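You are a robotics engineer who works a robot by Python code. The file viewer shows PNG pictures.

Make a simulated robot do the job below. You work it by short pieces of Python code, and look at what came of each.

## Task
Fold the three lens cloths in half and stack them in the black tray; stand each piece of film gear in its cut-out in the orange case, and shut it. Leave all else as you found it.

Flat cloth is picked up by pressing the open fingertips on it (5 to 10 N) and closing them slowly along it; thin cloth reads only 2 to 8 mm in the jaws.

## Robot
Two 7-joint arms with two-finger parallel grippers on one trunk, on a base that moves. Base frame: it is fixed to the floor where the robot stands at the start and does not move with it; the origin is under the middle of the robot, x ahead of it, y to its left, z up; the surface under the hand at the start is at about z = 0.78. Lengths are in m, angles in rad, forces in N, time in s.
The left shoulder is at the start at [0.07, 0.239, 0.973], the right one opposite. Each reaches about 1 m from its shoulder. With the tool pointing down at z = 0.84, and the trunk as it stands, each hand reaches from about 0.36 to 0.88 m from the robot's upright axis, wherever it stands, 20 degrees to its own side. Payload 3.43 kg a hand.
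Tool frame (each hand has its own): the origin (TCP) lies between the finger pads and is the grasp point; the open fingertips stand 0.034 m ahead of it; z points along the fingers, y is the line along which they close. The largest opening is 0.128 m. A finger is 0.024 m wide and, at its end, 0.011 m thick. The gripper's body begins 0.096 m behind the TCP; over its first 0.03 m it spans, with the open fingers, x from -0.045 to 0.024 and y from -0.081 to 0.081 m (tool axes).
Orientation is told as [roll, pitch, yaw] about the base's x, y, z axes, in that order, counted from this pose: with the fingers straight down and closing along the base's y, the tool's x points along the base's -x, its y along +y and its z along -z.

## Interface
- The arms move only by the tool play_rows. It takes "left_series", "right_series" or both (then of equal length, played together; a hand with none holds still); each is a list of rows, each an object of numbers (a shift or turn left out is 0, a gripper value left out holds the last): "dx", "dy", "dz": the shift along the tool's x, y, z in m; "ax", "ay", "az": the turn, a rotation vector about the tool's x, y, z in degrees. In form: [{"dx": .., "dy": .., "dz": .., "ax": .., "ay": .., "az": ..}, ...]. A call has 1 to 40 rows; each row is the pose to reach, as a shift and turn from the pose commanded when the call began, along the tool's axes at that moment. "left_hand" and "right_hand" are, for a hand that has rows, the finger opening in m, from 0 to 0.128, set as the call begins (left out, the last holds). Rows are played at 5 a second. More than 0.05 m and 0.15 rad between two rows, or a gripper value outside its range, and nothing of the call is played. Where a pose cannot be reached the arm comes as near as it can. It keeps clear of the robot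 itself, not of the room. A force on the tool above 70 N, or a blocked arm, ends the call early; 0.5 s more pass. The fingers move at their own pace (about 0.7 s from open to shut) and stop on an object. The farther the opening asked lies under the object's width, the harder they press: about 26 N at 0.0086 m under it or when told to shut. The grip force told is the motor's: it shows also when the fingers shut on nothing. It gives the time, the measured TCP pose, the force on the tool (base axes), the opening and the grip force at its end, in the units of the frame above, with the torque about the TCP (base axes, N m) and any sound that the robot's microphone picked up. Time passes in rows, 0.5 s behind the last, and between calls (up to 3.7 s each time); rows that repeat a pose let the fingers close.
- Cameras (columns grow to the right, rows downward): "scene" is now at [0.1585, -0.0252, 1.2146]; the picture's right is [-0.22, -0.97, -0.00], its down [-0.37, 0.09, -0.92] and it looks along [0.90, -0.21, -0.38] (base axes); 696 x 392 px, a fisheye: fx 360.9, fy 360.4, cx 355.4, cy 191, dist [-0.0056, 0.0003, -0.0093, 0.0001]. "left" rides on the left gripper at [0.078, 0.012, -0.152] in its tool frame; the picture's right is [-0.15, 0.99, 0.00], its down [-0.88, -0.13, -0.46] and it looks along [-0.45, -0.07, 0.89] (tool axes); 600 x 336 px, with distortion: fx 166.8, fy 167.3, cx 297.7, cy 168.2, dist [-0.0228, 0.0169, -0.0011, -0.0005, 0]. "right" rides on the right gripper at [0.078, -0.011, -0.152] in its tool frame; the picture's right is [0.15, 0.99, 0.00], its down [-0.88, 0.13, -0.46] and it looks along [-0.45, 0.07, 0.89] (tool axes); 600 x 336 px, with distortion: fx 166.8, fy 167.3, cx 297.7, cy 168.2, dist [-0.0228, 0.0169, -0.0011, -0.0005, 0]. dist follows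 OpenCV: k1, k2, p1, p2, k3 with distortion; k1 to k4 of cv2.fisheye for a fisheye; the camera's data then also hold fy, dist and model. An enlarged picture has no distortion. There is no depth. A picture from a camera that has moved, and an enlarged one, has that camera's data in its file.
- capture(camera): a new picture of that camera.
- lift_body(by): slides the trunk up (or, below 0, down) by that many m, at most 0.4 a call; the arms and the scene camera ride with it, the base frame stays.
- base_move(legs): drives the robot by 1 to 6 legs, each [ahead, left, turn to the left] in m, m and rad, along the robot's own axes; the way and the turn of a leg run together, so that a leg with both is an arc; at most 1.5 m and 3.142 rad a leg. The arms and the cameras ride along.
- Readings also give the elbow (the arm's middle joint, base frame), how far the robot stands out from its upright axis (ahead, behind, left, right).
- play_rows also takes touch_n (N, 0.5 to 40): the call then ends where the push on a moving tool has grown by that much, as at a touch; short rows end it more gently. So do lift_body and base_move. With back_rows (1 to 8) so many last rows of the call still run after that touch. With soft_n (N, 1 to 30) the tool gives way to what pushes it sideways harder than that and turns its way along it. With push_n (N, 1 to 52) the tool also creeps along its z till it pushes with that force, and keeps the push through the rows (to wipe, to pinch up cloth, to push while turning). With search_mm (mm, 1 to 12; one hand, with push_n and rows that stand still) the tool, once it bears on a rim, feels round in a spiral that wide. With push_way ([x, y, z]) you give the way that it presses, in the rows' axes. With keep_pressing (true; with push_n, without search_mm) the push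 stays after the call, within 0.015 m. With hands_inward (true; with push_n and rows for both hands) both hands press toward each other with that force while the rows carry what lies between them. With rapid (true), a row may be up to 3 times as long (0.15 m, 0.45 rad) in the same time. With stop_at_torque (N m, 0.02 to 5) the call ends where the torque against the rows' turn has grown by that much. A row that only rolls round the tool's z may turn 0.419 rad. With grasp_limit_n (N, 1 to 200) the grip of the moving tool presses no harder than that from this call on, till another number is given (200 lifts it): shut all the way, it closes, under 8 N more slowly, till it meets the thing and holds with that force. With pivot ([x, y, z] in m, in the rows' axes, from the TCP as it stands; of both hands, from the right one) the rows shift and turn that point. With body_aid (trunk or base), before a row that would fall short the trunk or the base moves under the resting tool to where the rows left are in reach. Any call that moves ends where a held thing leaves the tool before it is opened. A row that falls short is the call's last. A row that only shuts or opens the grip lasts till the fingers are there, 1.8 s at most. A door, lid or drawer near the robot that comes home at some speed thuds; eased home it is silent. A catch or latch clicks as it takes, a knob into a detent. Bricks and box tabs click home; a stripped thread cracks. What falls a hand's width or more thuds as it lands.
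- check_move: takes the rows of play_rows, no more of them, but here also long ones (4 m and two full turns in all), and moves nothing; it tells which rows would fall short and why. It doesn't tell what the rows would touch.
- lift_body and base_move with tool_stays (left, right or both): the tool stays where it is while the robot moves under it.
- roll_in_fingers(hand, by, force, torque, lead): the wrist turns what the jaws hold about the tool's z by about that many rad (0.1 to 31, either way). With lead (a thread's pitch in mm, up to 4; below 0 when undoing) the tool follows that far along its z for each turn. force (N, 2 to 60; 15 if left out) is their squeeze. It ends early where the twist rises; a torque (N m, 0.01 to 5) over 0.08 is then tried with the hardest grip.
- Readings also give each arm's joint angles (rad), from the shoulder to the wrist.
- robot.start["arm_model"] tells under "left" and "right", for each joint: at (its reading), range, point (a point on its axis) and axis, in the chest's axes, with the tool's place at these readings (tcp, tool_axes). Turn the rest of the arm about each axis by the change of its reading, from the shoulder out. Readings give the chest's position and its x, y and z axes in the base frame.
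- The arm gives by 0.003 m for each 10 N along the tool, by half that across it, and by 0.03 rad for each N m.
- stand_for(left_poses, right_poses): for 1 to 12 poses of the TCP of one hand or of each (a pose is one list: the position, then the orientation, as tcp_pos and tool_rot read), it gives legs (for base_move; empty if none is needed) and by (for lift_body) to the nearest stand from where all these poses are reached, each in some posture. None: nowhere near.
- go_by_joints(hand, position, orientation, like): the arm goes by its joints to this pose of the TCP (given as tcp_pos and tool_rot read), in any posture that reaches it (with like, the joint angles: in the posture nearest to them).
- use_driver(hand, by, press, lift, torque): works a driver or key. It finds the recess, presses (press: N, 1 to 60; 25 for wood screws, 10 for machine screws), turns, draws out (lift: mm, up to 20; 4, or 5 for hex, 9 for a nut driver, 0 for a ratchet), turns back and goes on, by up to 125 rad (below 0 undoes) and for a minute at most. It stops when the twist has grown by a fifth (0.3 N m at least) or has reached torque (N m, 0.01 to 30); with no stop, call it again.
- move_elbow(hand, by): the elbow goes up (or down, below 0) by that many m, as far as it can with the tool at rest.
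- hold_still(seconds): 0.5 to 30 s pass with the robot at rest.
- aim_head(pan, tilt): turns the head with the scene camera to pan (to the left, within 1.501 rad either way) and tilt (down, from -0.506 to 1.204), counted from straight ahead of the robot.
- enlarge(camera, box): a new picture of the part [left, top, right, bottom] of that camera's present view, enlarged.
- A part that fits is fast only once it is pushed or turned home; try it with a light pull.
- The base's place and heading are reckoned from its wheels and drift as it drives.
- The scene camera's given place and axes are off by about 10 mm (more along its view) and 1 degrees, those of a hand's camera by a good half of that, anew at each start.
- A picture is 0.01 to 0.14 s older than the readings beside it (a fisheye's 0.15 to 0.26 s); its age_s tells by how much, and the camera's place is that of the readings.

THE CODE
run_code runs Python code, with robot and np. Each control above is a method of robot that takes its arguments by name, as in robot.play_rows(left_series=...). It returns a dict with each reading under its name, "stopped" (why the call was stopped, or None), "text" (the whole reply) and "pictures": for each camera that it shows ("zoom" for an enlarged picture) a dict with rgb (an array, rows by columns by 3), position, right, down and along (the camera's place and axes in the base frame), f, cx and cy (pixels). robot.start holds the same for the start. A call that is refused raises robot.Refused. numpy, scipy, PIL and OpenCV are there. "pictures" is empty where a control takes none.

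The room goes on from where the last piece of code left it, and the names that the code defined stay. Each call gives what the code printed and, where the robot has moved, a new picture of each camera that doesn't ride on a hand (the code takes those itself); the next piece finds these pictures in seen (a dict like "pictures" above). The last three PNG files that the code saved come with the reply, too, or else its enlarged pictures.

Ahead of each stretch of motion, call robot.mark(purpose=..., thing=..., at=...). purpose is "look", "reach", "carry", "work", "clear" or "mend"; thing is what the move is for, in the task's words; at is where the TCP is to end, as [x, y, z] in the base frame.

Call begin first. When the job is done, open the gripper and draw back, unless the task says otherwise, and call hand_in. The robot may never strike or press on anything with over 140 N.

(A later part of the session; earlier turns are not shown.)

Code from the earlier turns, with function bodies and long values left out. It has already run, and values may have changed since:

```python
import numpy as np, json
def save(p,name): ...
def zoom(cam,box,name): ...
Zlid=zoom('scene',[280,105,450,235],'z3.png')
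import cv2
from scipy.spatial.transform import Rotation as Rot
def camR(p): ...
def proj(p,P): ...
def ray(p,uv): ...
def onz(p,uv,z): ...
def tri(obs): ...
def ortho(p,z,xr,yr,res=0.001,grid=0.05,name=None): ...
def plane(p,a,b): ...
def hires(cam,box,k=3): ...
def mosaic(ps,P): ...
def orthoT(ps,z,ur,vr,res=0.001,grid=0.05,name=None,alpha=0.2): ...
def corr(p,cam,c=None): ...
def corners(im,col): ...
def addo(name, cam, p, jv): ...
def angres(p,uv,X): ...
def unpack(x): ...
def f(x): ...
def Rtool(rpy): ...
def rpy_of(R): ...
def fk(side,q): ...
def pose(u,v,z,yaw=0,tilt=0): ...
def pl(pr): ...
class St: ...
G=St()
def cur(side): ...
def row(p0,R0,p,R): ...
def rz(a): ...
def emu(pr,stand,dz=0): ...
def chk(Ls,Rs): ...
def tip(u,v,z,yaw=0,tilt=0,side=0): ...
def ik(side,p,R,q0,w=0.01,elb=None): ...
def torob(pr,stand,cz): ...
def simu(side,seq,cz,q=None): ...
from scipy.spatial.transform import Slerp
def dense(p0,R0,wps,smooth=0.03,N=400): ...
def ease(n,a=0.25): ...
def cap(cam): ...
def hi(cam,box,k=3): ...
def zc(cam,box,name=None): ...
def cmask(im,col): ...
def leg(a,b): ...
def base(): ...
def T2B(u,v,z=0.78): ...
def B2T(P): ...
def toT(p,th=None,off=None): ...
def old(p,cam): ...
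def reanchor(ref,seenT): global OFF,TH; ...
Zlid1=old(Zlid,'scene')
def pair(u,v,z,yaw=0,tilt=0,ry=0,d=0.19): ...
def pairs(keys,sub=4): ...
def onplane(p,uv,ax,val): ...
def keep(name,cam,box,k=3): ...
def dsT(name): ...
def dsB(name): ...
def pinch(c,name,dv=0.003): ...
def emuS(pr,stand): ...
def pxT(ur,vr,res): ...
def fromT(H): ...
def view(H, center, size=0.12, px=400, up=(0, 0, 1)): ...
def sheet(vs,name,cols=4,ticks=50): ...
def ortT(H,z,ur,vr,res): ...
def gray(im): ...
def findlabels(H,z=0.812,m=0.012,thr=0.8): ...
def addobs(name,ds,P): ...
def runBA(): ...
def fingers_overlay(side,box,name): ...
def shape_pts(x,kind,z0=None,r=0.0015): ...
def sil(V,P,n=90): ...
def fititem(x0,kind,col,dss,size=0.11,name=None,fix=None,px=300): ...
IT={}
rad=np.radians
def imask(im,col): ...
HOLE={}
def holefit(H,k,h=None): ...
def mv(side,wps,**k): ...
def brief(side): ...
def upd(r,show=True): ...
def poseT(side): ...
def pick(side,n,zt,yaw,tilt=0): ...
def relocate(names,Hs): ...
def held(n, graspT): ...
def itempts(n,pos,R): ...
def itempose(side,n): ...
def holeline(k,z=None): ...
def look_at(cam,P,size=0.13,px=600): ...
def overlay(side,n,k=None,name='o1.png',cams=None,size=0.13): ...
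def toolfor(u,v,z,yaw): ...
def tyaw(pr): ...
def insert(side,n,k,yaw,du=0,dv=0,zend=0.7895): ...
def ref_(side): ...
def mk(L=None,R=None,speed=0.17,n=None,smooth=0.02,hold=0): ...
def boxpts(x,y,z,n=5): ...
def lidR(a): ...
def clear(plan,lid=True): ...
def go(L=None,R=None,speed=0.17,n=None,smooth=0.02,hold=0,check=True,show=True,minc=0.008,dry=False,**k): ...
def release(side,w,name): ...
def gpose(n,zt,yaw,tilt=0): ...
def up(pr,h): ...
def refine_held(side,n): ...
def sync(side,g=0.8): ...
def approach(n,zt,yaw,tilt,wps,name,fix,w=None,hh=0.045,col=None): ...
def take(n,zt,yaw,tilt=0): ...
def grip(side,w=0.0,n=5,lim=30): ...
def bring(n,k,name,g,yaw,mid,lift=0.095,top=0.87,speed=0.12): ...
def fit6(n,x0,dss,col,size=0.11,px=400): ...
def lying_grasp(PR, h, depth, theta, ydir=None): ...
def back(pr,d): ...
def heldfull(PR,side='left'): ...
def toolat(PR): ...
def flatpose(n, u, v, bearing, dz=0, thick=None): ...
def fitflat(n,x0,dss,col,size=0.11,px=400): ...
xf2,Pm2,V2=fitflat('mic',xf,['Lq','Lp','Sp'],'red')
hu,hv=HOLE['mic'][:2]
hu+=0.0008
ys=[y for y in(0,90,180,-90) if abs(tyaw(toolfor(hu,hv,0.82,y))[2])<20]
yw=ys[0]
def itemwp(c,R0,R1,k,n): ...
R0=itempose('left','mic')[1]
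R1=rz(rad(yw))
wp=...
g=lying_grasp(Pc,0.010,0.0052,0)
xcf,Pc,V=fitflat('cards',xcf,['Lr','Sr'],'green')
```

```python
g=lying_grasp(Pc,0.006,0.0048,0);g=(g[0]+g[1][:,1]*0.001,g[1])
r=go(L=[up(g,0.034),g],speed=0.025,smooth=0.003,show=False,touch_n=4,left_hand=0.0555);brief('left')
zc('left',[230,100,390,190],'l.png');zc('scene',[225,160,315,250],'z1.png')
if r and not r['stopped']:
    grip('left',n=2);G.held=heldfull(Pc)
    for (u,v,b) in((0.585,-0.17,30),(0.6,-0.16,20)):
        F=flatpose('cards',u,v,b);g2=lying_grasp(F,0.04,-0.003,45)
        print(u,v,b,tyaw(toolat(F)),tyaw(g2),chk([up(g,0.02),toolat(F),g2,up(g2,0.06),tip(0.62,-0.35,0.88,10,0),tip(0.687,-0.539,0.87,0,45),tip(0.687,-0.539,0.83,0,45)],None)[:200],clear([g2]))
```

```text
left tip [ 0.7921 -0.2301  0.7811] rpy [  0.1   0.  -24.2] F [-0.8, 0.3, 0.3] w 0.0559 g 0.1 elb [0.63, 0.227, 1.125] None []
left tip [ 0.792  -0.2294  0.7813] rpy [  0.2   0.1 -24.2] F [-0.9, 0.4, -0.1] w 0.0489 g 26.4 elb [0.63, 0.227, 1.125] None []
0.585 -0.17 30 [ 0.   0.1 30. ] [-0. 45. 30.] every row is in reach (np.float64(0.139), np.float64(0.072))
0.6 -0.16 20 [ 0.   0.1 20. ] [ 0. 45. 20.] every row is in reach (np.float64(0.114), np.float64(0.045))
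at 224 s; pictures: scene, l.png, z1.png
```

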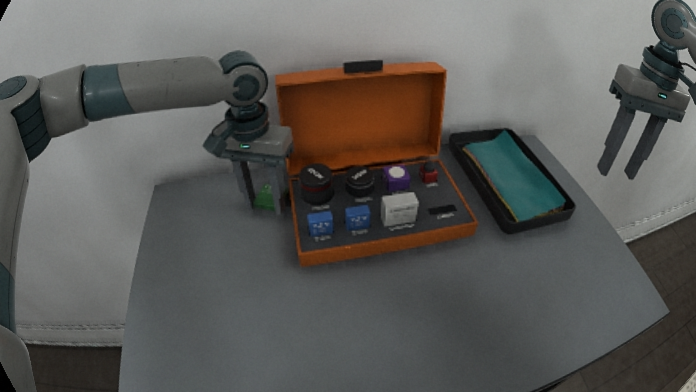

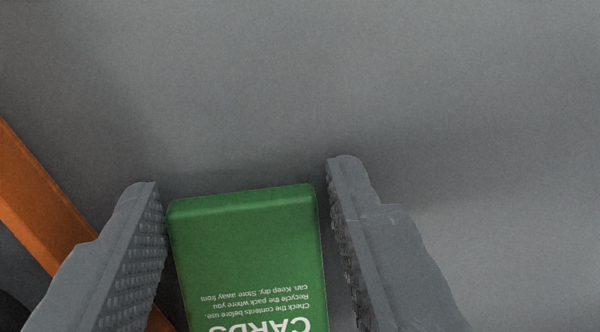

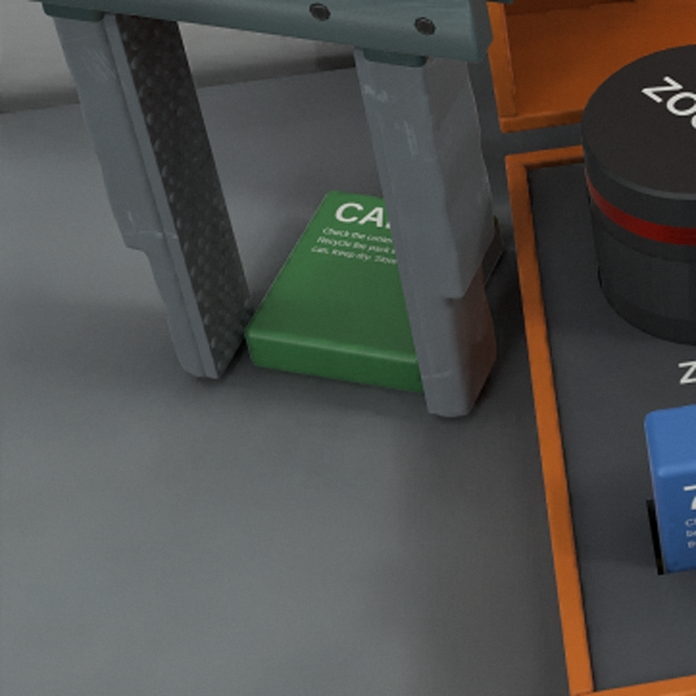

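```python
SP=(0.59,-0.17,30)
robot.mark(purpose='mend',thing='cards',at=[float(x) for x in toolat(flatpose('cards',*SP))[0]])
r=go(L=[toolat(flatpose('cards',0.805,-0.228,-22,0.012)),toolat(flatpose('cards',0.72,-0.19,0,0.014)),toolat(flatpose('cards',*SP,0.012)),toolat(flatpose('cards',*SP,0.005))],speed=0.1,smooth=0.008,show=False);brief('left');sync('left')
if r and not r['stopped']:
    r=go(L=[toolat(flatpose('cards',*SP,0.0))],speed=0.015,touch_n=4,show=False);brief('left')
    upd(robot.play_rows(left_series=[{'dz':0.0}]*2,left_hand=0.066),False);brief('left')
    keep('Ls','left',[200,70,420,210],4);keep('Ss','scene',[185,250,290,350],5)
    xcf,Pc,V=fitflat('cards',[SP[0],SP[1],rad(30)],['Ls','Ss'],'green');sheet(V,'o1.png',2,0)
```

```text
left tip [ 0.5688 -0.1824  0.7862] rpy [ 0.1  0.  29.9] F [-0.6, 0.1, -0.6] w 0.0489 g 26.0 elb [0.593, 0.275, 1.152] None []
left tip [ 0.5692 -0.182   0.7817] rpy [ 0.1  0.  29.8] F [0.1, 0.3, 0.0] w 0.0489 g 26.3 elb [0.594, 0.275, 1.148] None []
left tip [ 0.5693 -0.1816  0.781 ] rpy [ 0.1  0.  29.8] F [0.6, 0.0, 0.2] w 0.0659 g 0.1 elb [0.594, 0.275, 1.148] None []
cards [ 0.5903 -0.1694] 29.1 res 0.21
at 229 s; pictures: scene, o1.png
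```

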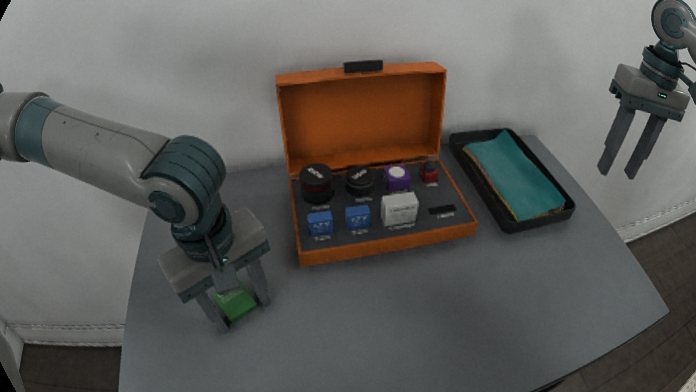

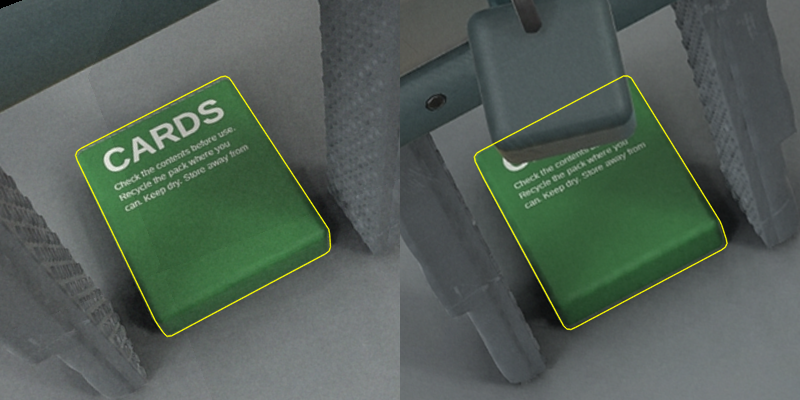

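```python
g2=lying_grasp(Pc,0.034,-0.0012,45)
robot.mark(purpose='mend',thing='cards',at=[float(x) for x in g2[0]])
wp=[lying_grasp(Pc,0.006+0.028*k,d,45*k) for k,d in((0.1,-0.003),(0.3,-0.007),(0.55,-0.009),(0.8,-0.009),(1.0,-0.009))]
r=go(L=wp,n=11,smooth=0.004,show=False);brief('left');sync('left')
r=go(L=[g2],speed=0.008,touch_n=3,show=False);brief('left')
grip('left',n=2);G.held=heldfull(Pc)
zc('scene',[185,250,290,350],'z1.png');
```

```text
left tip [ 0.595  -0.1668  0.7951] rpy [ 0.  45.  29.2] F [-0.8, -0.1, -0.8] w 0.0659 g 0.0 elb [0.535, 0.348, 1.065] None []
left tip [ 0.5939 -0.1674  0.7886] rpy [ 0.  44.9 29.2] F [-0.4, 0.4, 0.0] w 0.0659 g 0.0 elb [0.536, 0.347, 1.061] stopped in row 5 (left hand): the force on the tool changed by as much as was asked; the commanded pose now lies on the row's line, as far along as the tool got []
left tip [ 0.594  -0.1669  0.7887] rpy [ 0.  45.  29.2] F [-0.3, 0.1, 2.2] w 0.0489 g 25.9 elb [0.535, 0.347, 1.061] None []
at 235 s; pictures: scene, z1.png
```

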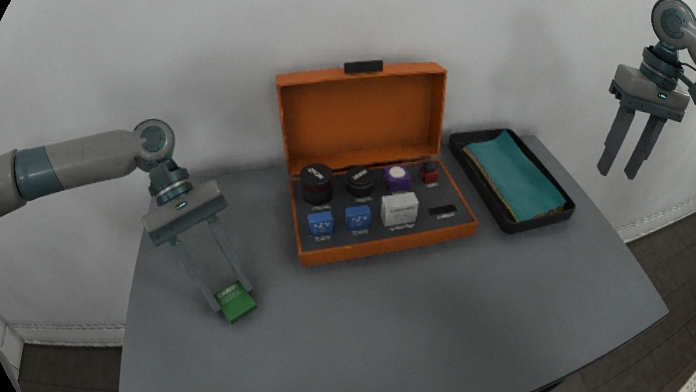

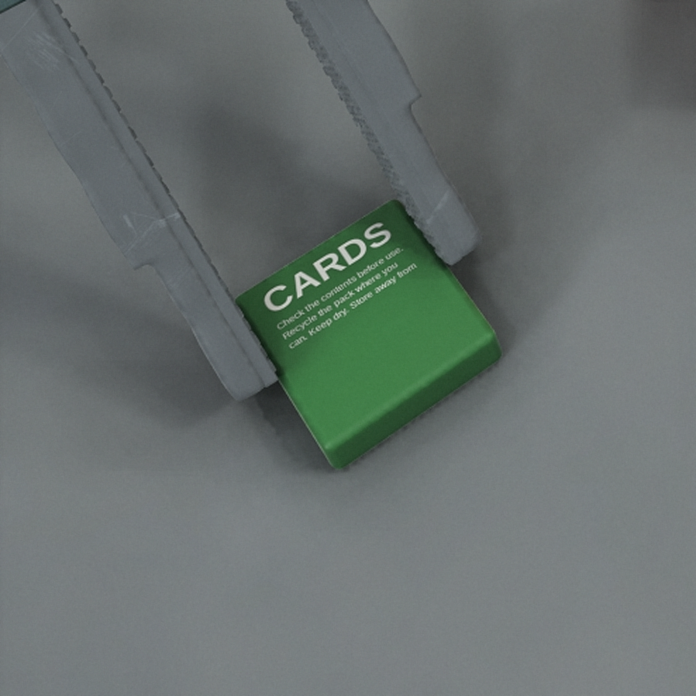

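```python
hu,hv=HOLE['cards'][:2];hu+=0.0006
yw=[y for y in(0,90,180,-90) if abs(tyaw(toolfor(hu,hv,0.82,y))[2])<20][0];print(yw,tyaw(toolfor(hu,hv,0.82,yw)))
robot.mark(purpose='carry',thing='cards',at=[float(x) for x in toolfor(hu,hv,0.792,yw)[0]])
R0=itempose('left','cards')[1];R1=rz(rad(yw))
wp=[itemwp((0.59,-0.17,0.815),R0,R1,0.0,'cards'),itemwp((0.58,-0.25,0.83),R0,R1,0.25,'cards'),itemwp((0.575,-0.35,0.84),R0,R1,0.5,'cards'),itemwp((0.58,-0.46,0.85),R0,R1,0.75,'cards'),itemwp((0.615,-0.539,0.862),R0,R1,0.97,'cards'),toolfor(hu,hv,0.836,yw),toolfor(hu,hv,0.820,yw)]
r=go(L=wp,speed=0.125,smooth=0.01,hold=2,show=False);brief('left');sync('left')
overlay('left','cards','cards',size=0.11,cams=('left','scene','right'));
```

```text
90 [ -0. -45.   0.]
left tip [ 0.685  -0.5393  0.854 ] rpy [ -0.5 -45.    0.4] F [0.8, -0.3, -0.2] w 0.0489 g 26.4 elb [0.64, -0.12, 1.213] None []
item at [ 0.6875 -0.5395  0.8201] rpy [ 0.   0.4 90. ] ('off', array([ 0.1, -0.7]))
at 240 s; pictures: scene, o1.png
```

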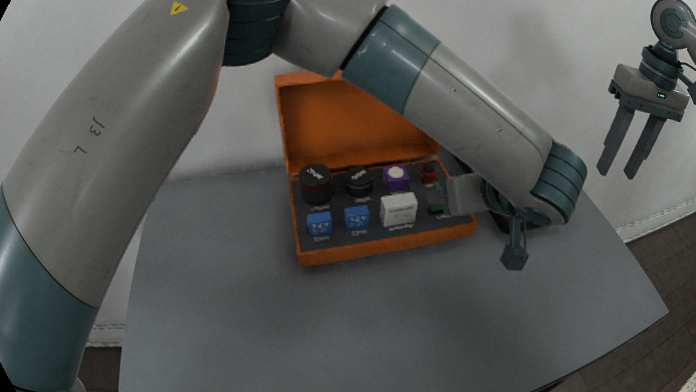

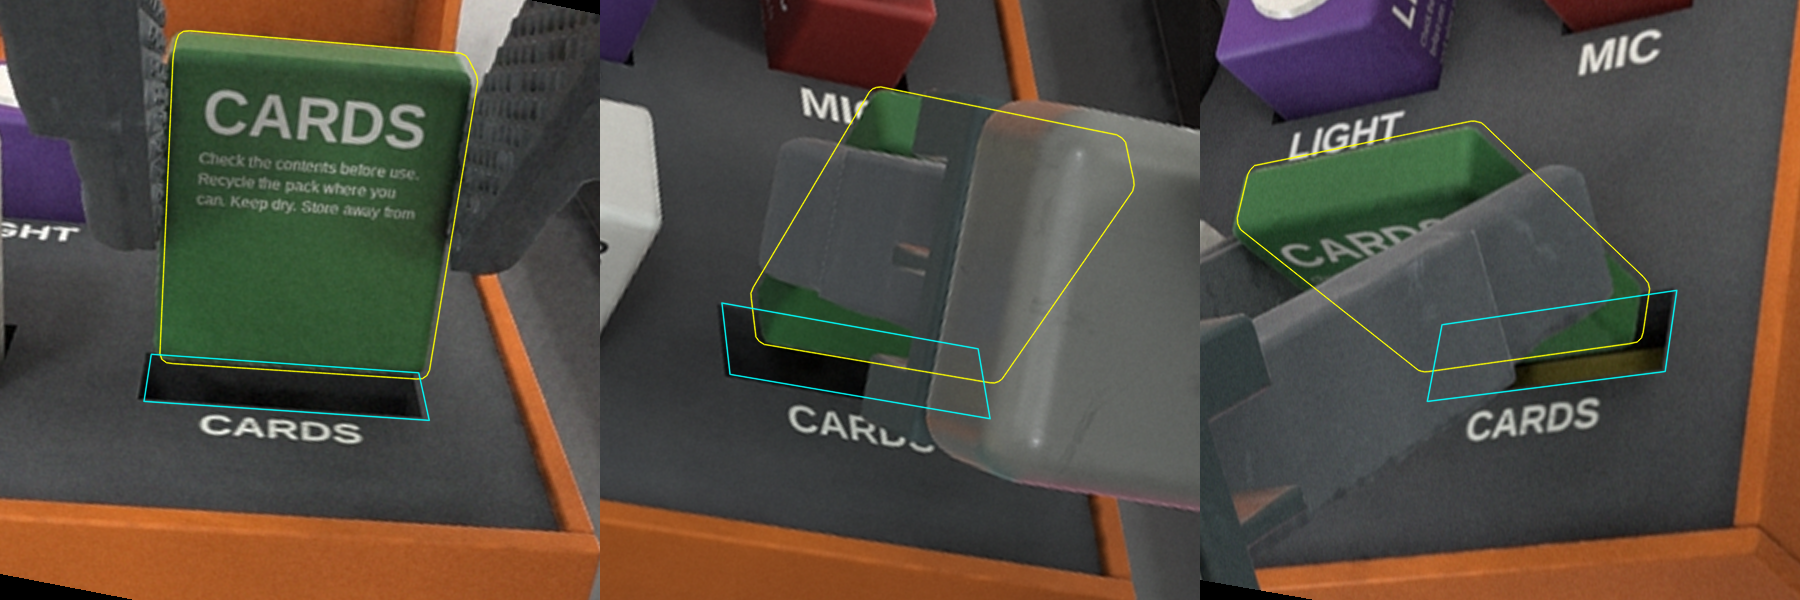

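```python
z=insert('left','cards','cards',90,du=0.0008,dv=0.0002,zend=0.7905)
if z<0.7945:
    release('left',0.058,'cards')
    go(L=[tip(0.665,-0.539,0.865,0,43),tip(0.66,-0.52,0.91,0,35)],speed=0.12,show=False);brief('left')
    keep('Lt','left',[100,60,600,260],3);keep('Rt','right',[330,60,600,260],4)
    zc('left',[200,80,560,280],'l.png');zc('right',[380,110,600,233],'r.png')
```

```text
left tip [ 0.6854 -0.539   0.8248] rpy [  0.1 -44.9  -0. ] F [0.9, -0.3, -0.5] w 0.0489 g 25.9 elb [0.652, -0.12, 1.178] None []
item bottom [ 0.6879 -0.5389  0.7908]
left tip [ 0.6854 -0.5388  0.8247] rpy [  0.4 -44.9  -0.2] F [1.0, -0.3, -0.6] w 0.0578 g 0.2 elb [0.652, -0.12, 1.178] None []
left tip [ 0.6599 -0.5197  0.9103] rpy [ -0.1 -35.   -0.1] F [0.8, 0.3, -0.5] w 0.0578 g 0.0 elb [0.647, -0.07, 1.231] None []
at 245 s; pictures: scene, l.png, r.png
```

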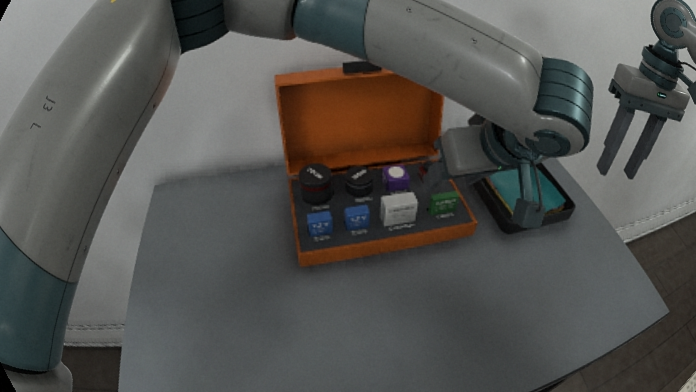

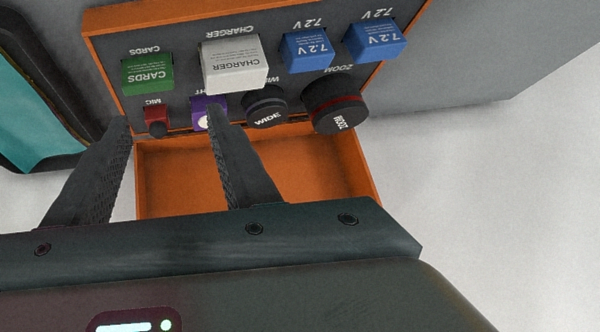

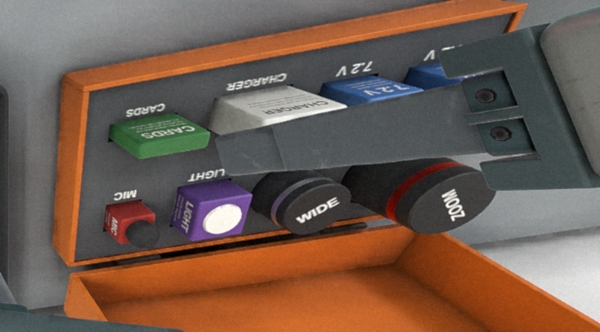

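```python
keep('St','scene',[270,55,480,265],4)
Vs=[]
for ds in('St','Lt','Rt'):
    V=view(dsT(ds),[0.73,-0.435,0.83],0.33,620,up=(1,0,0.3));V['rgb']=V['rgb'].copy()
    for n,k in(('zoom','zoom'),('wide','wide'),('light','light'),('mic','mic'),('batL','b1'),('batR','b2'),('charger','charger'),('cards','cards')):
        P=itempts(n,np.r_[HOLE[k][:2],0.792],rz(np.pi/2));P=P[P[:,2]>P[:,2].max()-0.001]
        cv2.polylines(V['rgb'],[np.round(sil(V,P,100)*16).astype(np.int32)],True,(255,255,0),1,cv2.LINE_AA,4)
    Vs.append(V)
sheet(Vs,'o1.png',3,0)
HV=[view(dsT(ds),[0.832,-0.57,0.82],0.1,450,up=(0,0,1)) for ds in('Lc','Li','Rc','Sh')];sheet(HV,'o2.png',4)
TV=[view(dsT(ds),[0.868,-0.44,1.0],0.14,450,up=(0,0,1)) for ds in('Sh','Sc','Sd')]+[view([Zlid1 if False else old(Zlid,'scene')],[0.868,-0.44,1.0],0.14,450)];sheet(TV,'o3.png',4)
```

```text
at 245 s; pictures: o1.png, o2.png, o3.png
```

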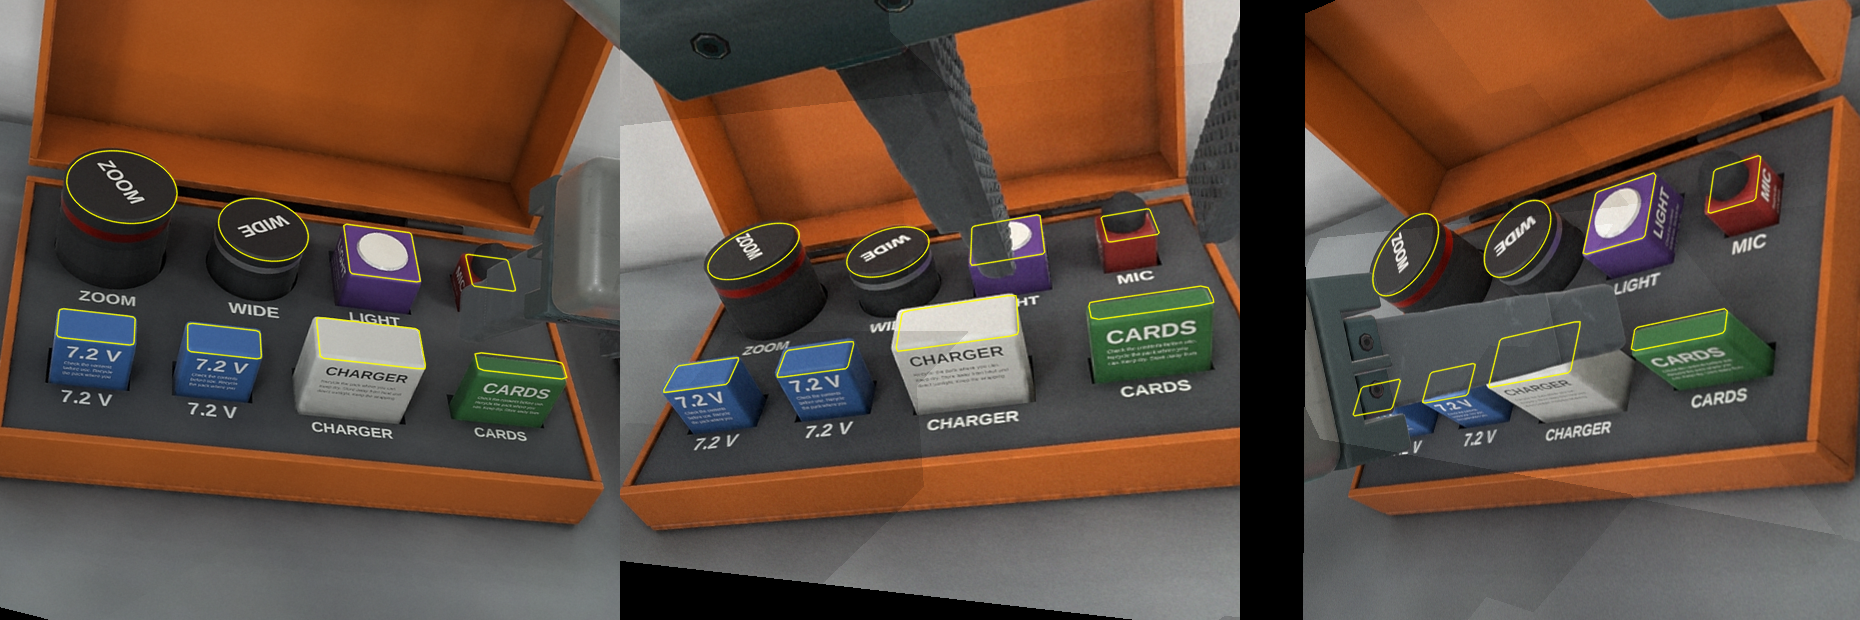

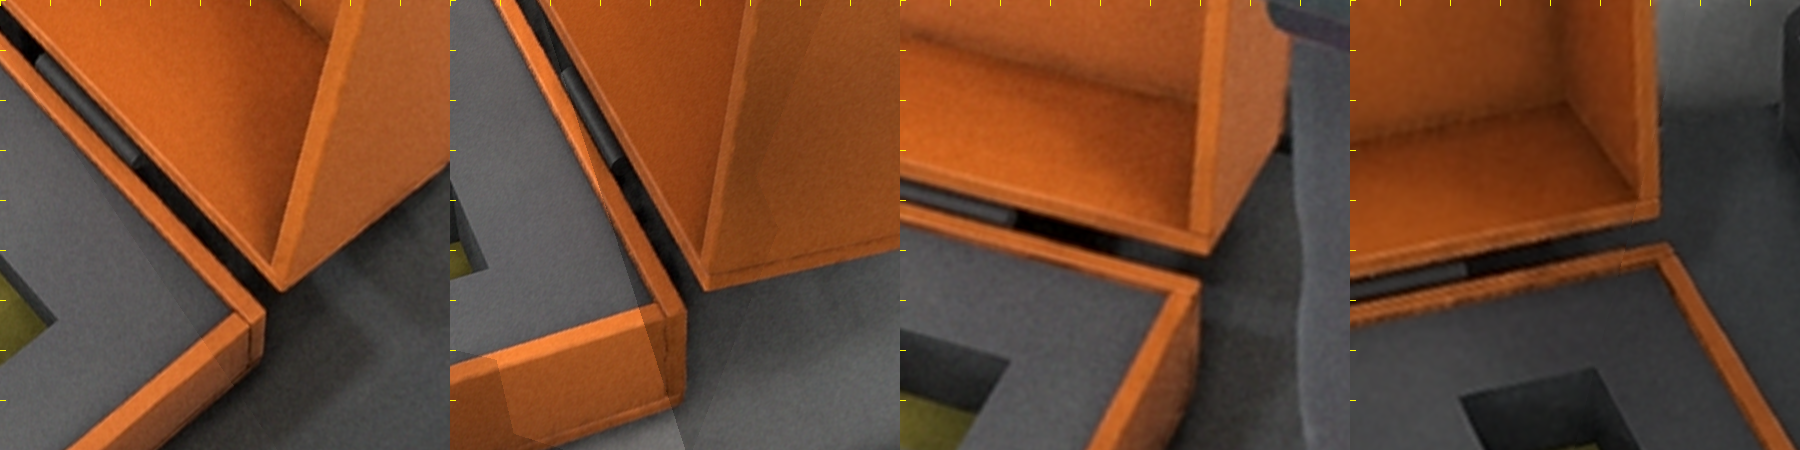

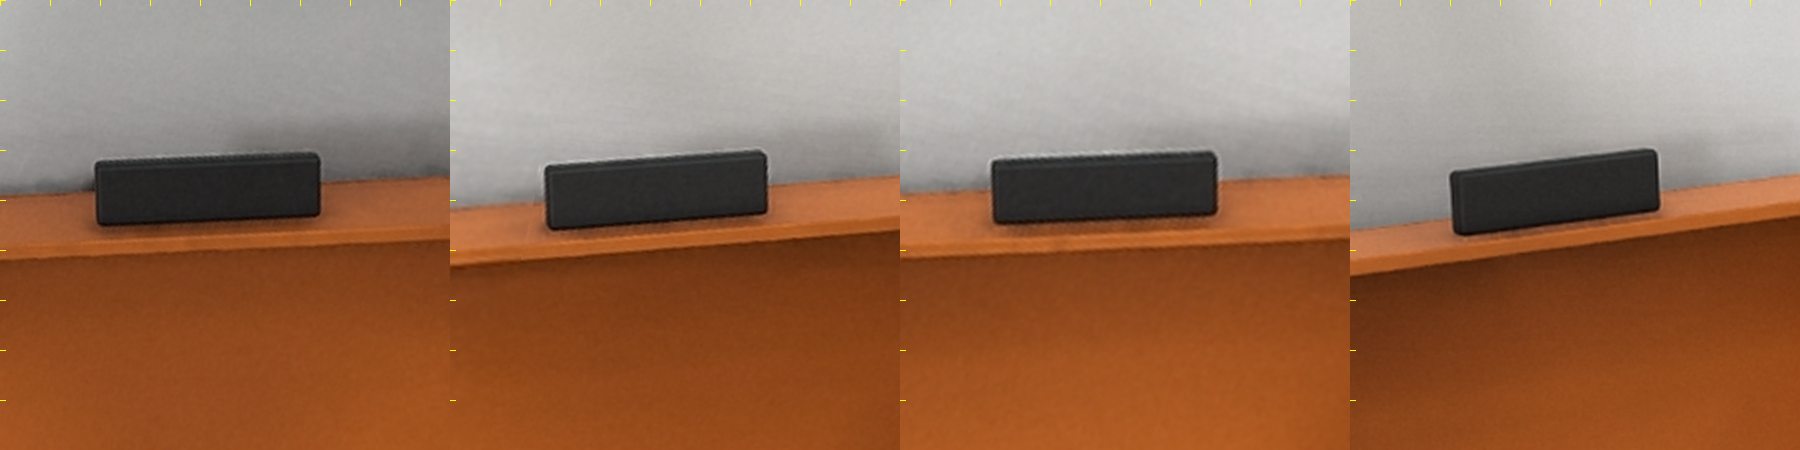

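```python
lc,e=tri(list(zip(HV,[(282,293),(258,292),(310,256),(309,216)])));print('lid corner',lc,e)
bc,e=tri(list(zip(HV,[(265,311),(236,308),(301,283),(315,242)])));print('base corner',bc,e)
kn,e=tri(list(zip(HV,[(139,163),(169,165),(117,221),(117,271)])));print('knuckle',kn,e)
print(onplane(HV[0],[[282,293],[361,0]],1,lc[1]),onplane(HV[2],[[310,256],[330,0]],1,lc[1]))
for V,a,b in zip(TV,((96,162),(96,167),(93,160),(103,173)),((321,217),(318,214),(318,215),(310,211))):
    print(np.round(onplane(V,[a],1,-0.401),4),np.round(onplane(V,[b],1,-0.471),4),np.round(onplane(V,[a,b],0,0.866),4))
for V in TV[:1]: print(onplane(V,[[225,245]],0,0.853))
robot.mark(purpose='reach',thing="orange case's lid",at=[float(x) for x in tip(0.87,-0.436,1.012,0,10)[0]])
go(L=[tip(0.72,-0.47,1.02,0,22),tip(0.80,-0.44,1.06,0,12),tip(0.862,-0.436,1.045,0,10)],speed=0.15,smooth=0.02,hold=1,left_hand=0.092,dry=True)
```

```text
lid corner [ 0.83133623 -0.58990004  0.81814354] [array([ 0.9, -0.6]), array([-0.4,  1.2]), array([-1.6, -1.1]), array([1. , 0.2])]
base corner [ 0.82653156 -0.58955558  0.81439559] [array([0.1, 0. ]), array([0.2, 2.1]), array([-1.9, -2. ]), array([0.7, 0.1])]
knuckle [ 0.82871662 -0.54402361  0.81616124] [array([0.8, 0.7]), array([0.9, 2.4]), array([-4.2, -1.9]), array([ 1.3, -0.9])]
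[[ 0.83105777 -0.58990004  0.81824947]
 [ 0.8417507  -0.58990004  0.91925829]] [[ 0.83255686 -0.58990004  0.81678915]
 [ 0.83841099 -0.58990004  0.88076771]]
[[ 0.8804 -0.401   1.0179]] [[ 0.8731 -0.471   0.999 ]] [[ 0.866  -0.4003  1.0237]
 [ 0.866  -0.4698  1.0021]]
[[ 0.8757 -0.401   1.0195]] [[ 0.8721 -0.471   0.9997]] [[ 0.866  -0.3993  1.0228]
 [ 0.866  -0.4694  1.002 ]]
[[ 0.9042 -0.401   1.0089]] [[ 0.8798 -0.471   0.9969]] [[ 0.866  -0.3994  1.0243]
 [ 0.866  -0.4689  1.0029]]
[[ 0.8737 -0.401   1.0198]] [[ 0.8691 -0.471   1.0006]] [[ 0.866  -0.3974  1.0218]
 [ 0.866  -0.4692  1.0015]]
[[ 0.853      -0.43831185  0.999935  ]]
every row is in reach {'left': (np.float64(0.025), np.float64(0.034))}
at 245 s; pictures: scene
```

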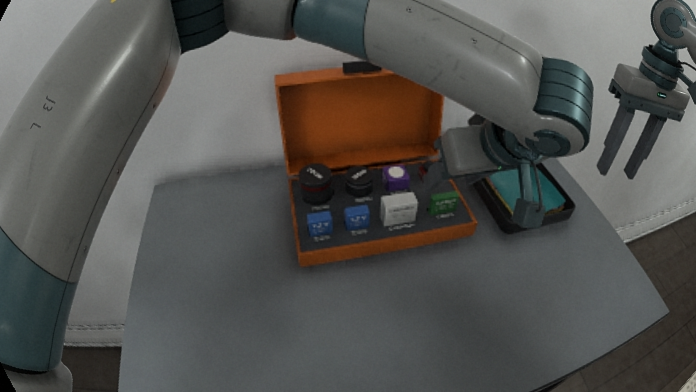

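```python
HINGE=np.array([0.8305,0,0.8145]);LIDANG=96.0
go(L=[tip(0.72,-0.47,1.02,0,22),tip(0.80,-0.44,1.06,0,12),tip(0.864,-0.436,1.042,0,10)],speed=0.15,smooth=0.02,hold=1,left_hand=0.092,show=False);brief('left');sync('left')
keep('Lu','left',[220,110,380,200],4)
TW=[view(dsT('Lu'),[0.87,-0.436,1.01],0.12,700),look_at('scene',[0.87,-0.436,1.01],0.12,700)];TW[1]=view([toT(zc('scene',[310,10,426,126]))],[0.87,-0.436,1.01],0.12,700);sheet(TW,'o1.png',2)
```

```text
left tip [ 0.8646 -0.4355  1.0427] rpy [-0.1 -9.9 -0.1] F [-0.1, -0.1, -0.4] w 0.0918 g 0.1 elb [0.657, -0.004, 1.23] None []
at 248 s; pictures: scene, o1.png
```

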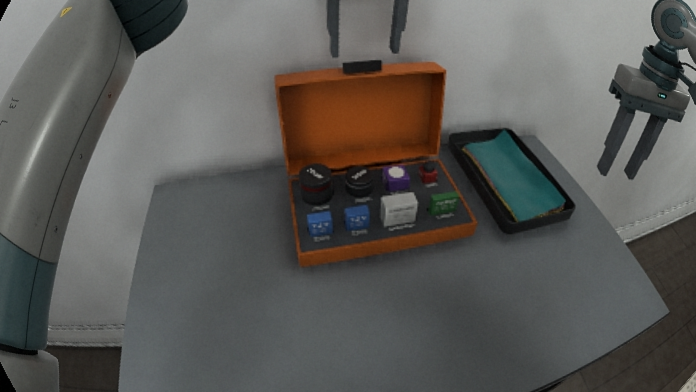

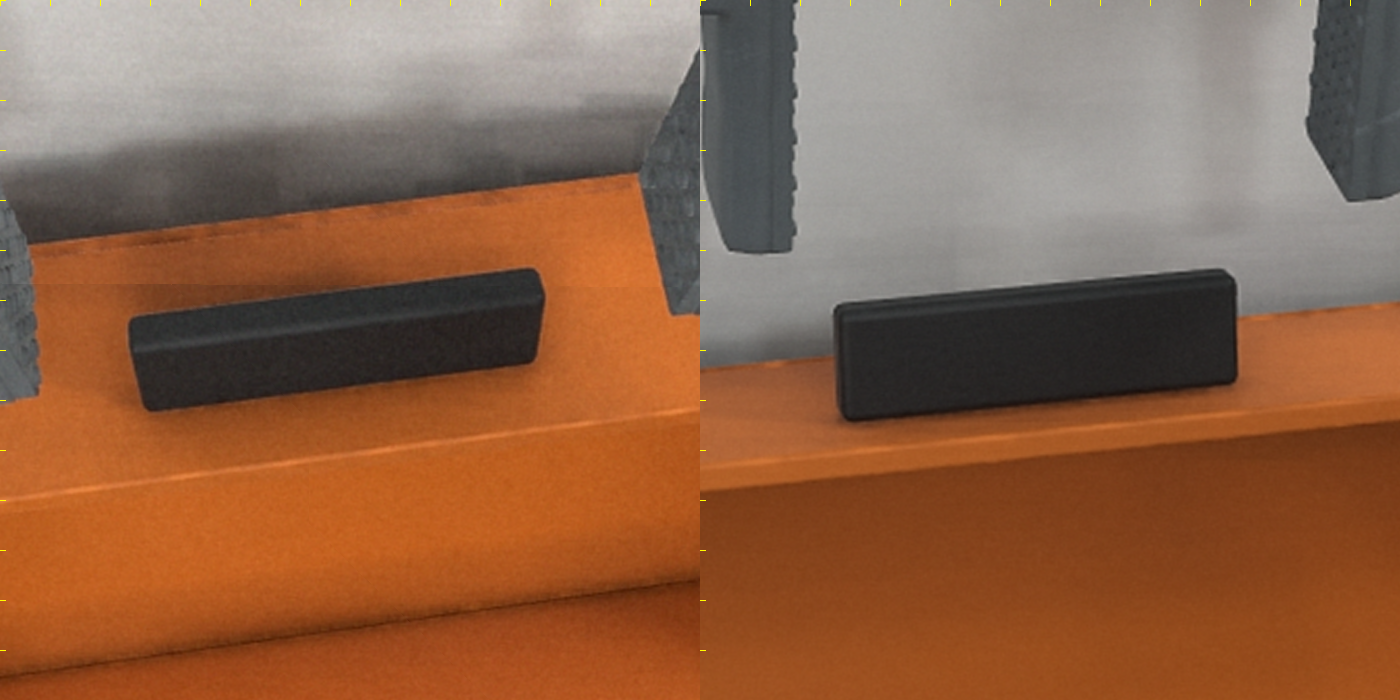

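```python
pts={}
for n,a,b in(('bl',(145,412),(143,423)),('br',(536,363),(538,383)),('tl',(131,351),(143,318)),('tr',(546,296),(538,279)),('backl',(128,317),(133,303)),('backr',(540,266),(528,268))):
    pts[n],e=tri([(TW[0],a),(TW[1],b)]);print(n,np.round(pts[n],4),e,'lid frame',np.round((pts[n]-HINGE)@lidR(96),4))
print('front edge',onplane(TW[0],[[350,452]],2,1.0025),onplane(TW[1],[[350,430]],0,0.8502),'back edge',onplane(TW[0],[[350,205]],2,0.997))
```

```text
bl [ 0.8678 -0.3994  1.0011] [array([-0.8, -0.2]), array([0.8, 0.2])] lid frame [-0.1895 -0.3994  0.0176]
br [ 0.8674 -0.469   1.0015] [array([-0., -0.]), array([ 0., -0.])] lid frame [-0.1898 -0.469   0.0171]
tl [ 0.8694 -0.3999  1.0198] [array([0.8, 0.2]), array([-0.7, -0.2])] lid frame [-0.2083 -0.3999  0.0172]
tr [ 0.87   -0.4692  1.0199] [array([0.8, 0. ]), array([-0.8,  0.1])] lid frame [-0.2084 -0.4692  0.0179]
backl [ 0.876  -0.3996  1.0199] [array([-0.5, -0.1]), array([0.5, 0.1])] lid frame [-0.209  -0.3996  0.0238]
backr [ 0.8763 -0.4694  1.0195] [array([-0.1, -0. ]), array([ 0.1, -0. ])] lid frame [-0.2086 -0.4694  0.0241]
front edge [[ 0.85441579 -0.43375286  1.0025    ]] [[ 0.8502     -0.43117117  1.00424455]] back edge [[ 0.90896689 -0.44161877  0.997     ]]
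at 248 s; pictures: none, as the robot has not moved
```

```python
A0=97.1;LIDANG=A0;VT=-0.4344
Gl=(np.array([0.8719,0,1.0133])-HINGE)@lidR(A0)
def lidpose(a,dr=0.0,tilt=None):
    tilt=10+50*(A0-a)/A0 if tilt is None else tilt
    P=HINGE+lidR(a)@(Gl+[-dr,0,0]);P[1]=VT;R=tip(0,0,0,0,tilt)[1]
    return T2B(*P)-R@np.array([-0.003,0,0.028]),R
print(chk([lidpose(a) for a in(A0,80,60,40,20,0)],None), clear([lidpose(A0)]))
g=lidpose(A0)
r=go(L=[back(g,0.015),g],speed=0.025,smooth=0.003,touch_n=4,show=False,minc=-1);brief('left')
if r and not r['stopped']:
    grip('left',n=2,lim=13)
    zc('left',[220,110,380,200],'l.png')
    if 0.064<G.r['left_width']<0.074:
        robot.mark(purpose='work',thing="orange case's lid",at=[float(x) for x in lidpose(0)[0]])
        r=go(L=[lidpose(a) for a in np.linspace(A0,62,12)[1:]],n=12,smooth=0,show=False,minc=-1,hold=0);brief('left')
        zc('left',[220,110,380,200],'l2.png')
```

```text
every row is in reach (np.float64(0.0), np.float64(0.026))
left tip [ 0.87   -0.4349  1.0068] rpy [ -0.1 -10.   -0.1] F [0.0, -1.0, -0.7] w 0.0918 g 0.1 elb [0.665, 0.006, 1.21] None []
left tip [ 0.87   -0.4349  1.0066] rpy [  0.2 -10.1  -0.1] F [-0.1, -0.5, -0.8] w 0.0699 g 13.7 elb [0.665, 0.004, 1.21] None []
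left tip [ 0.7502 -0.4348  0.9942] rpy [ -0.1 -28.6  -0. ] F [1.3, 0.6, 1.3] w 0.0699 g 13.2 elb [0.645, 0.051, 1.255] None []
at 254 s; pictures: scene, l.png, l2.png
```

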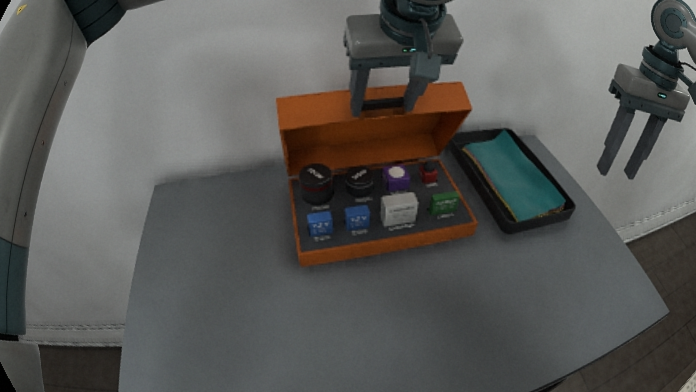

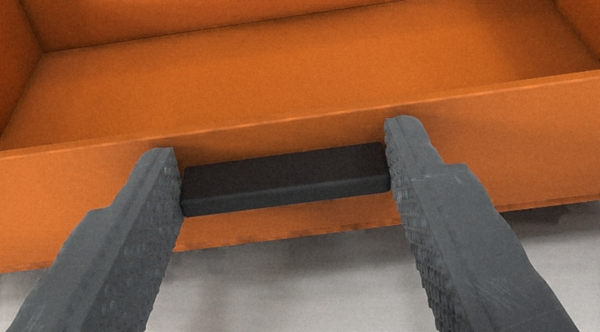

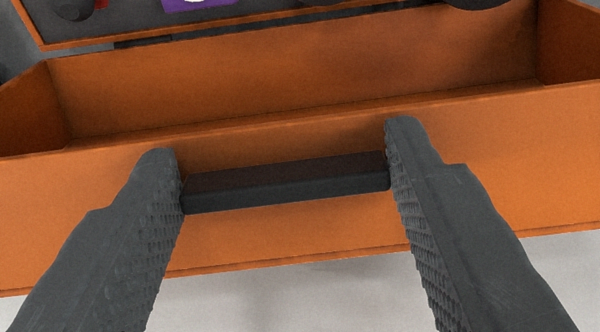

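```python
r=go(L=[lidpose(a) for a in np.linspace(62,7,18)[1:]],n=16,smooth=0,show=False,minc=-1);brief('left');print(G.txt.split('\n')[-3:])
zc('left',[200,90,400,202],'l2.png');zc('right',[380,90,600,213],'r.png');
```

```text
left tip [ 0.6355 -0.4343  0.8495] rpy [  0.1 -56.6  -0.1] F [3.0, 2.2, -1.0] w 0.0699 g 13.8 elb [0.65, -0.106, 1.197] None []
['chest position: [0.1974, -0.225, 1.0666]', 'chest axes: [[0.9999, 0.0147, -0.0039], [-0.0147, 0.9999, 0.0021], [0.0039, -0.0021, 1.0]]', 'head pan, tilt: [0.002, 0.721]']
at 258 s; pictures: scene, l2.png, r.png
```

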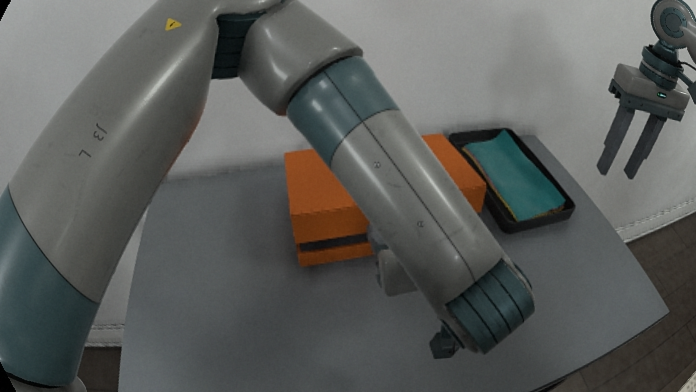

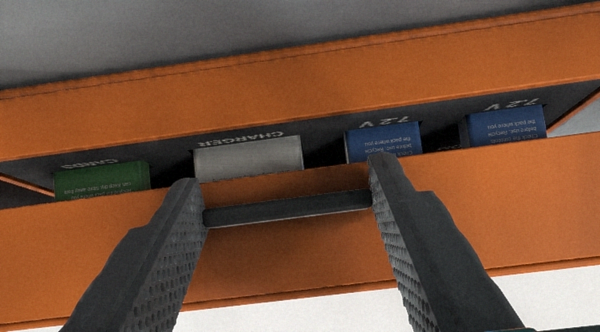

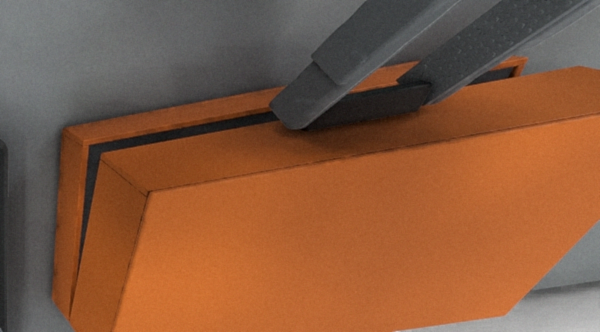

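```python
r=go(L=[lidpose(a,tilt=min(60,10+50*(A0-a)/A0)) for a in np.linspace(7,-1.3,6)[1:]],n=9,smooth=0,show=False,minc=-1,touch_n=9);brief('left');print(G.txt.split('\n')[-4:])
zc('left',[200,90,400,202],'l2.png');zc('right',[380,90,600,213],'r.png');zc('scene',[265,160,385,280],'z1.png');
```

```text
left tip [ 0.6323 -0.4344  0.8258] rpy [ -0.  -60.3  -0.1] F [2.7, 0.0, -0.2] w 0.0699 g 13.2 elb [0.65, -0.129, 1.171] stopped in row 9 (left hand): the force on the tool changed by as much as was asked; the commanded pose now lies on the row's line, as far along as the tool got ['heard: thud']
['chest axes: [[0.9999, 0.0145, -0.0036], [-0.0144, 0.9999, 0.0023], [0.0036, -0.0023, 1.0]]', 'head pan, tilt: [0.002, 0.721]', 'heard: thud', "stopped in row 9 (left hand): the force on the tool changed by as much as was asked; the commanded pose now lies on the row's line, as far along as the tool got"]
at 260 s; pictures: scene, l2.png, r.png, z1.png
```

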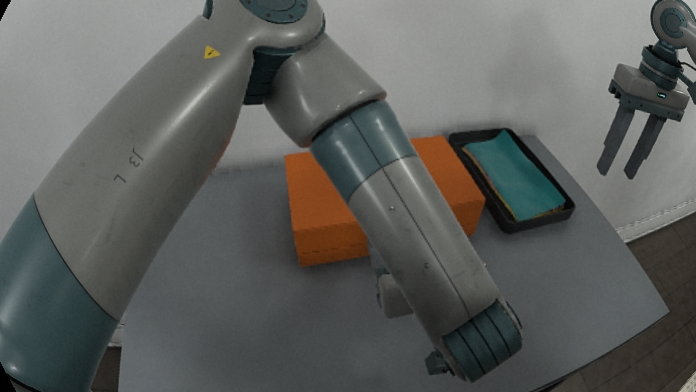

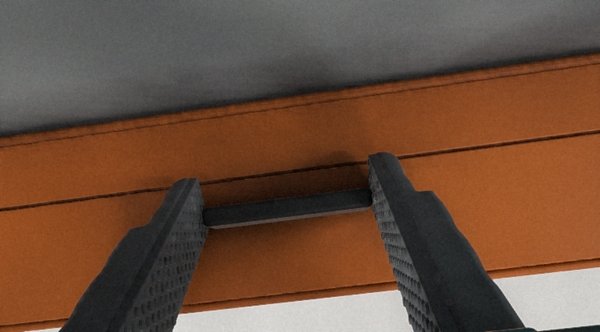

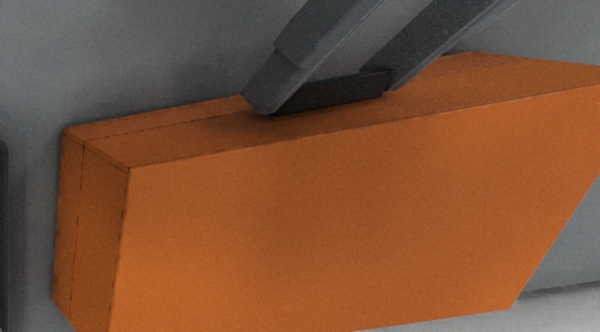

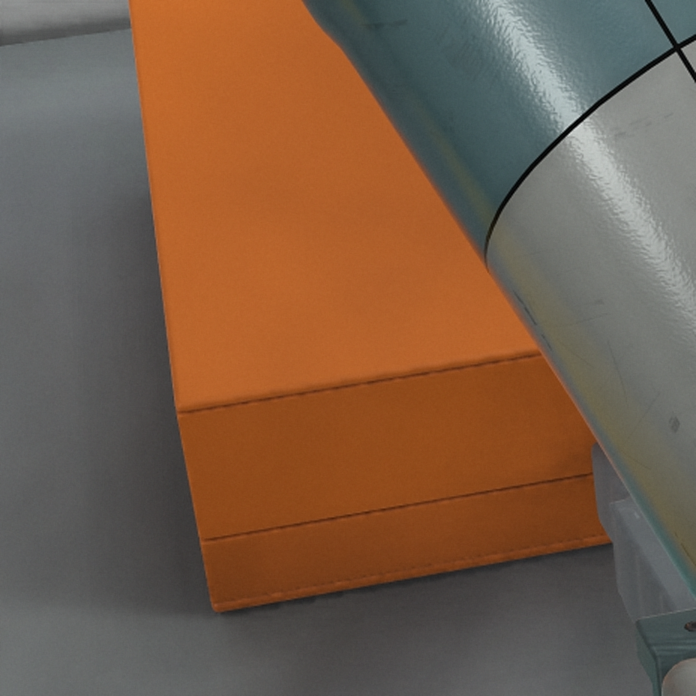

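```python
LIDANG=0
release('left',0.1,"orange case's lid")
p0=ref_('left')
robot.mark(purpose='clear',thing="orange case's lid",at=[float(x) for x in tip(0.55,-0.16,0.96,-10,10)[0]])
r=go(L=[up(back(p0,0.04),0.015),tip(0.57,-0.33,0.92,-5,35),tip(0.55,-0.16,0.96,-10,10)],speed=0.17,smooth=0.02,show=False,minc=-1);brief('left')
zc('scene',[270,100,500,280],'z1.png');zc('scene',[435,110,590,250],'z2.png');Zr_=zc('right',[200,120,440,254],'r.png')
```

```text
left tip [ 0.6311 -0.4347  0.8258] rpy [  0.4 -59.8  -0.3] F [1.3, -0.5, -0.8] w 0.0999 g 0.1 elb [0.65, -0.128, 1.171] None []
NOT PLAYED: left hand would fall short: row 7, 8, 9, 10, 11 (row 7: joint 4 at its end (1 is at the shoulder); short by 0.017 m and 0.035 rad; the last pose is in reach with the trunk moved by -0.05 m; with body_aid the robot looks for a place from which the rows are in reach) {'left': (np.float64(0.006), np.float64(0.286))}
left tip [ 0.6311 -0.4347  0.8258] rpy [  0.4 -59.8  -0.3] F [1.3, -0.5, -0.8] w 0.0999 g 0.1 elb [0.65, -0.128, 1.171] None []
at 261 s; pictures: scene, z1.png, z2.png, r.png
```

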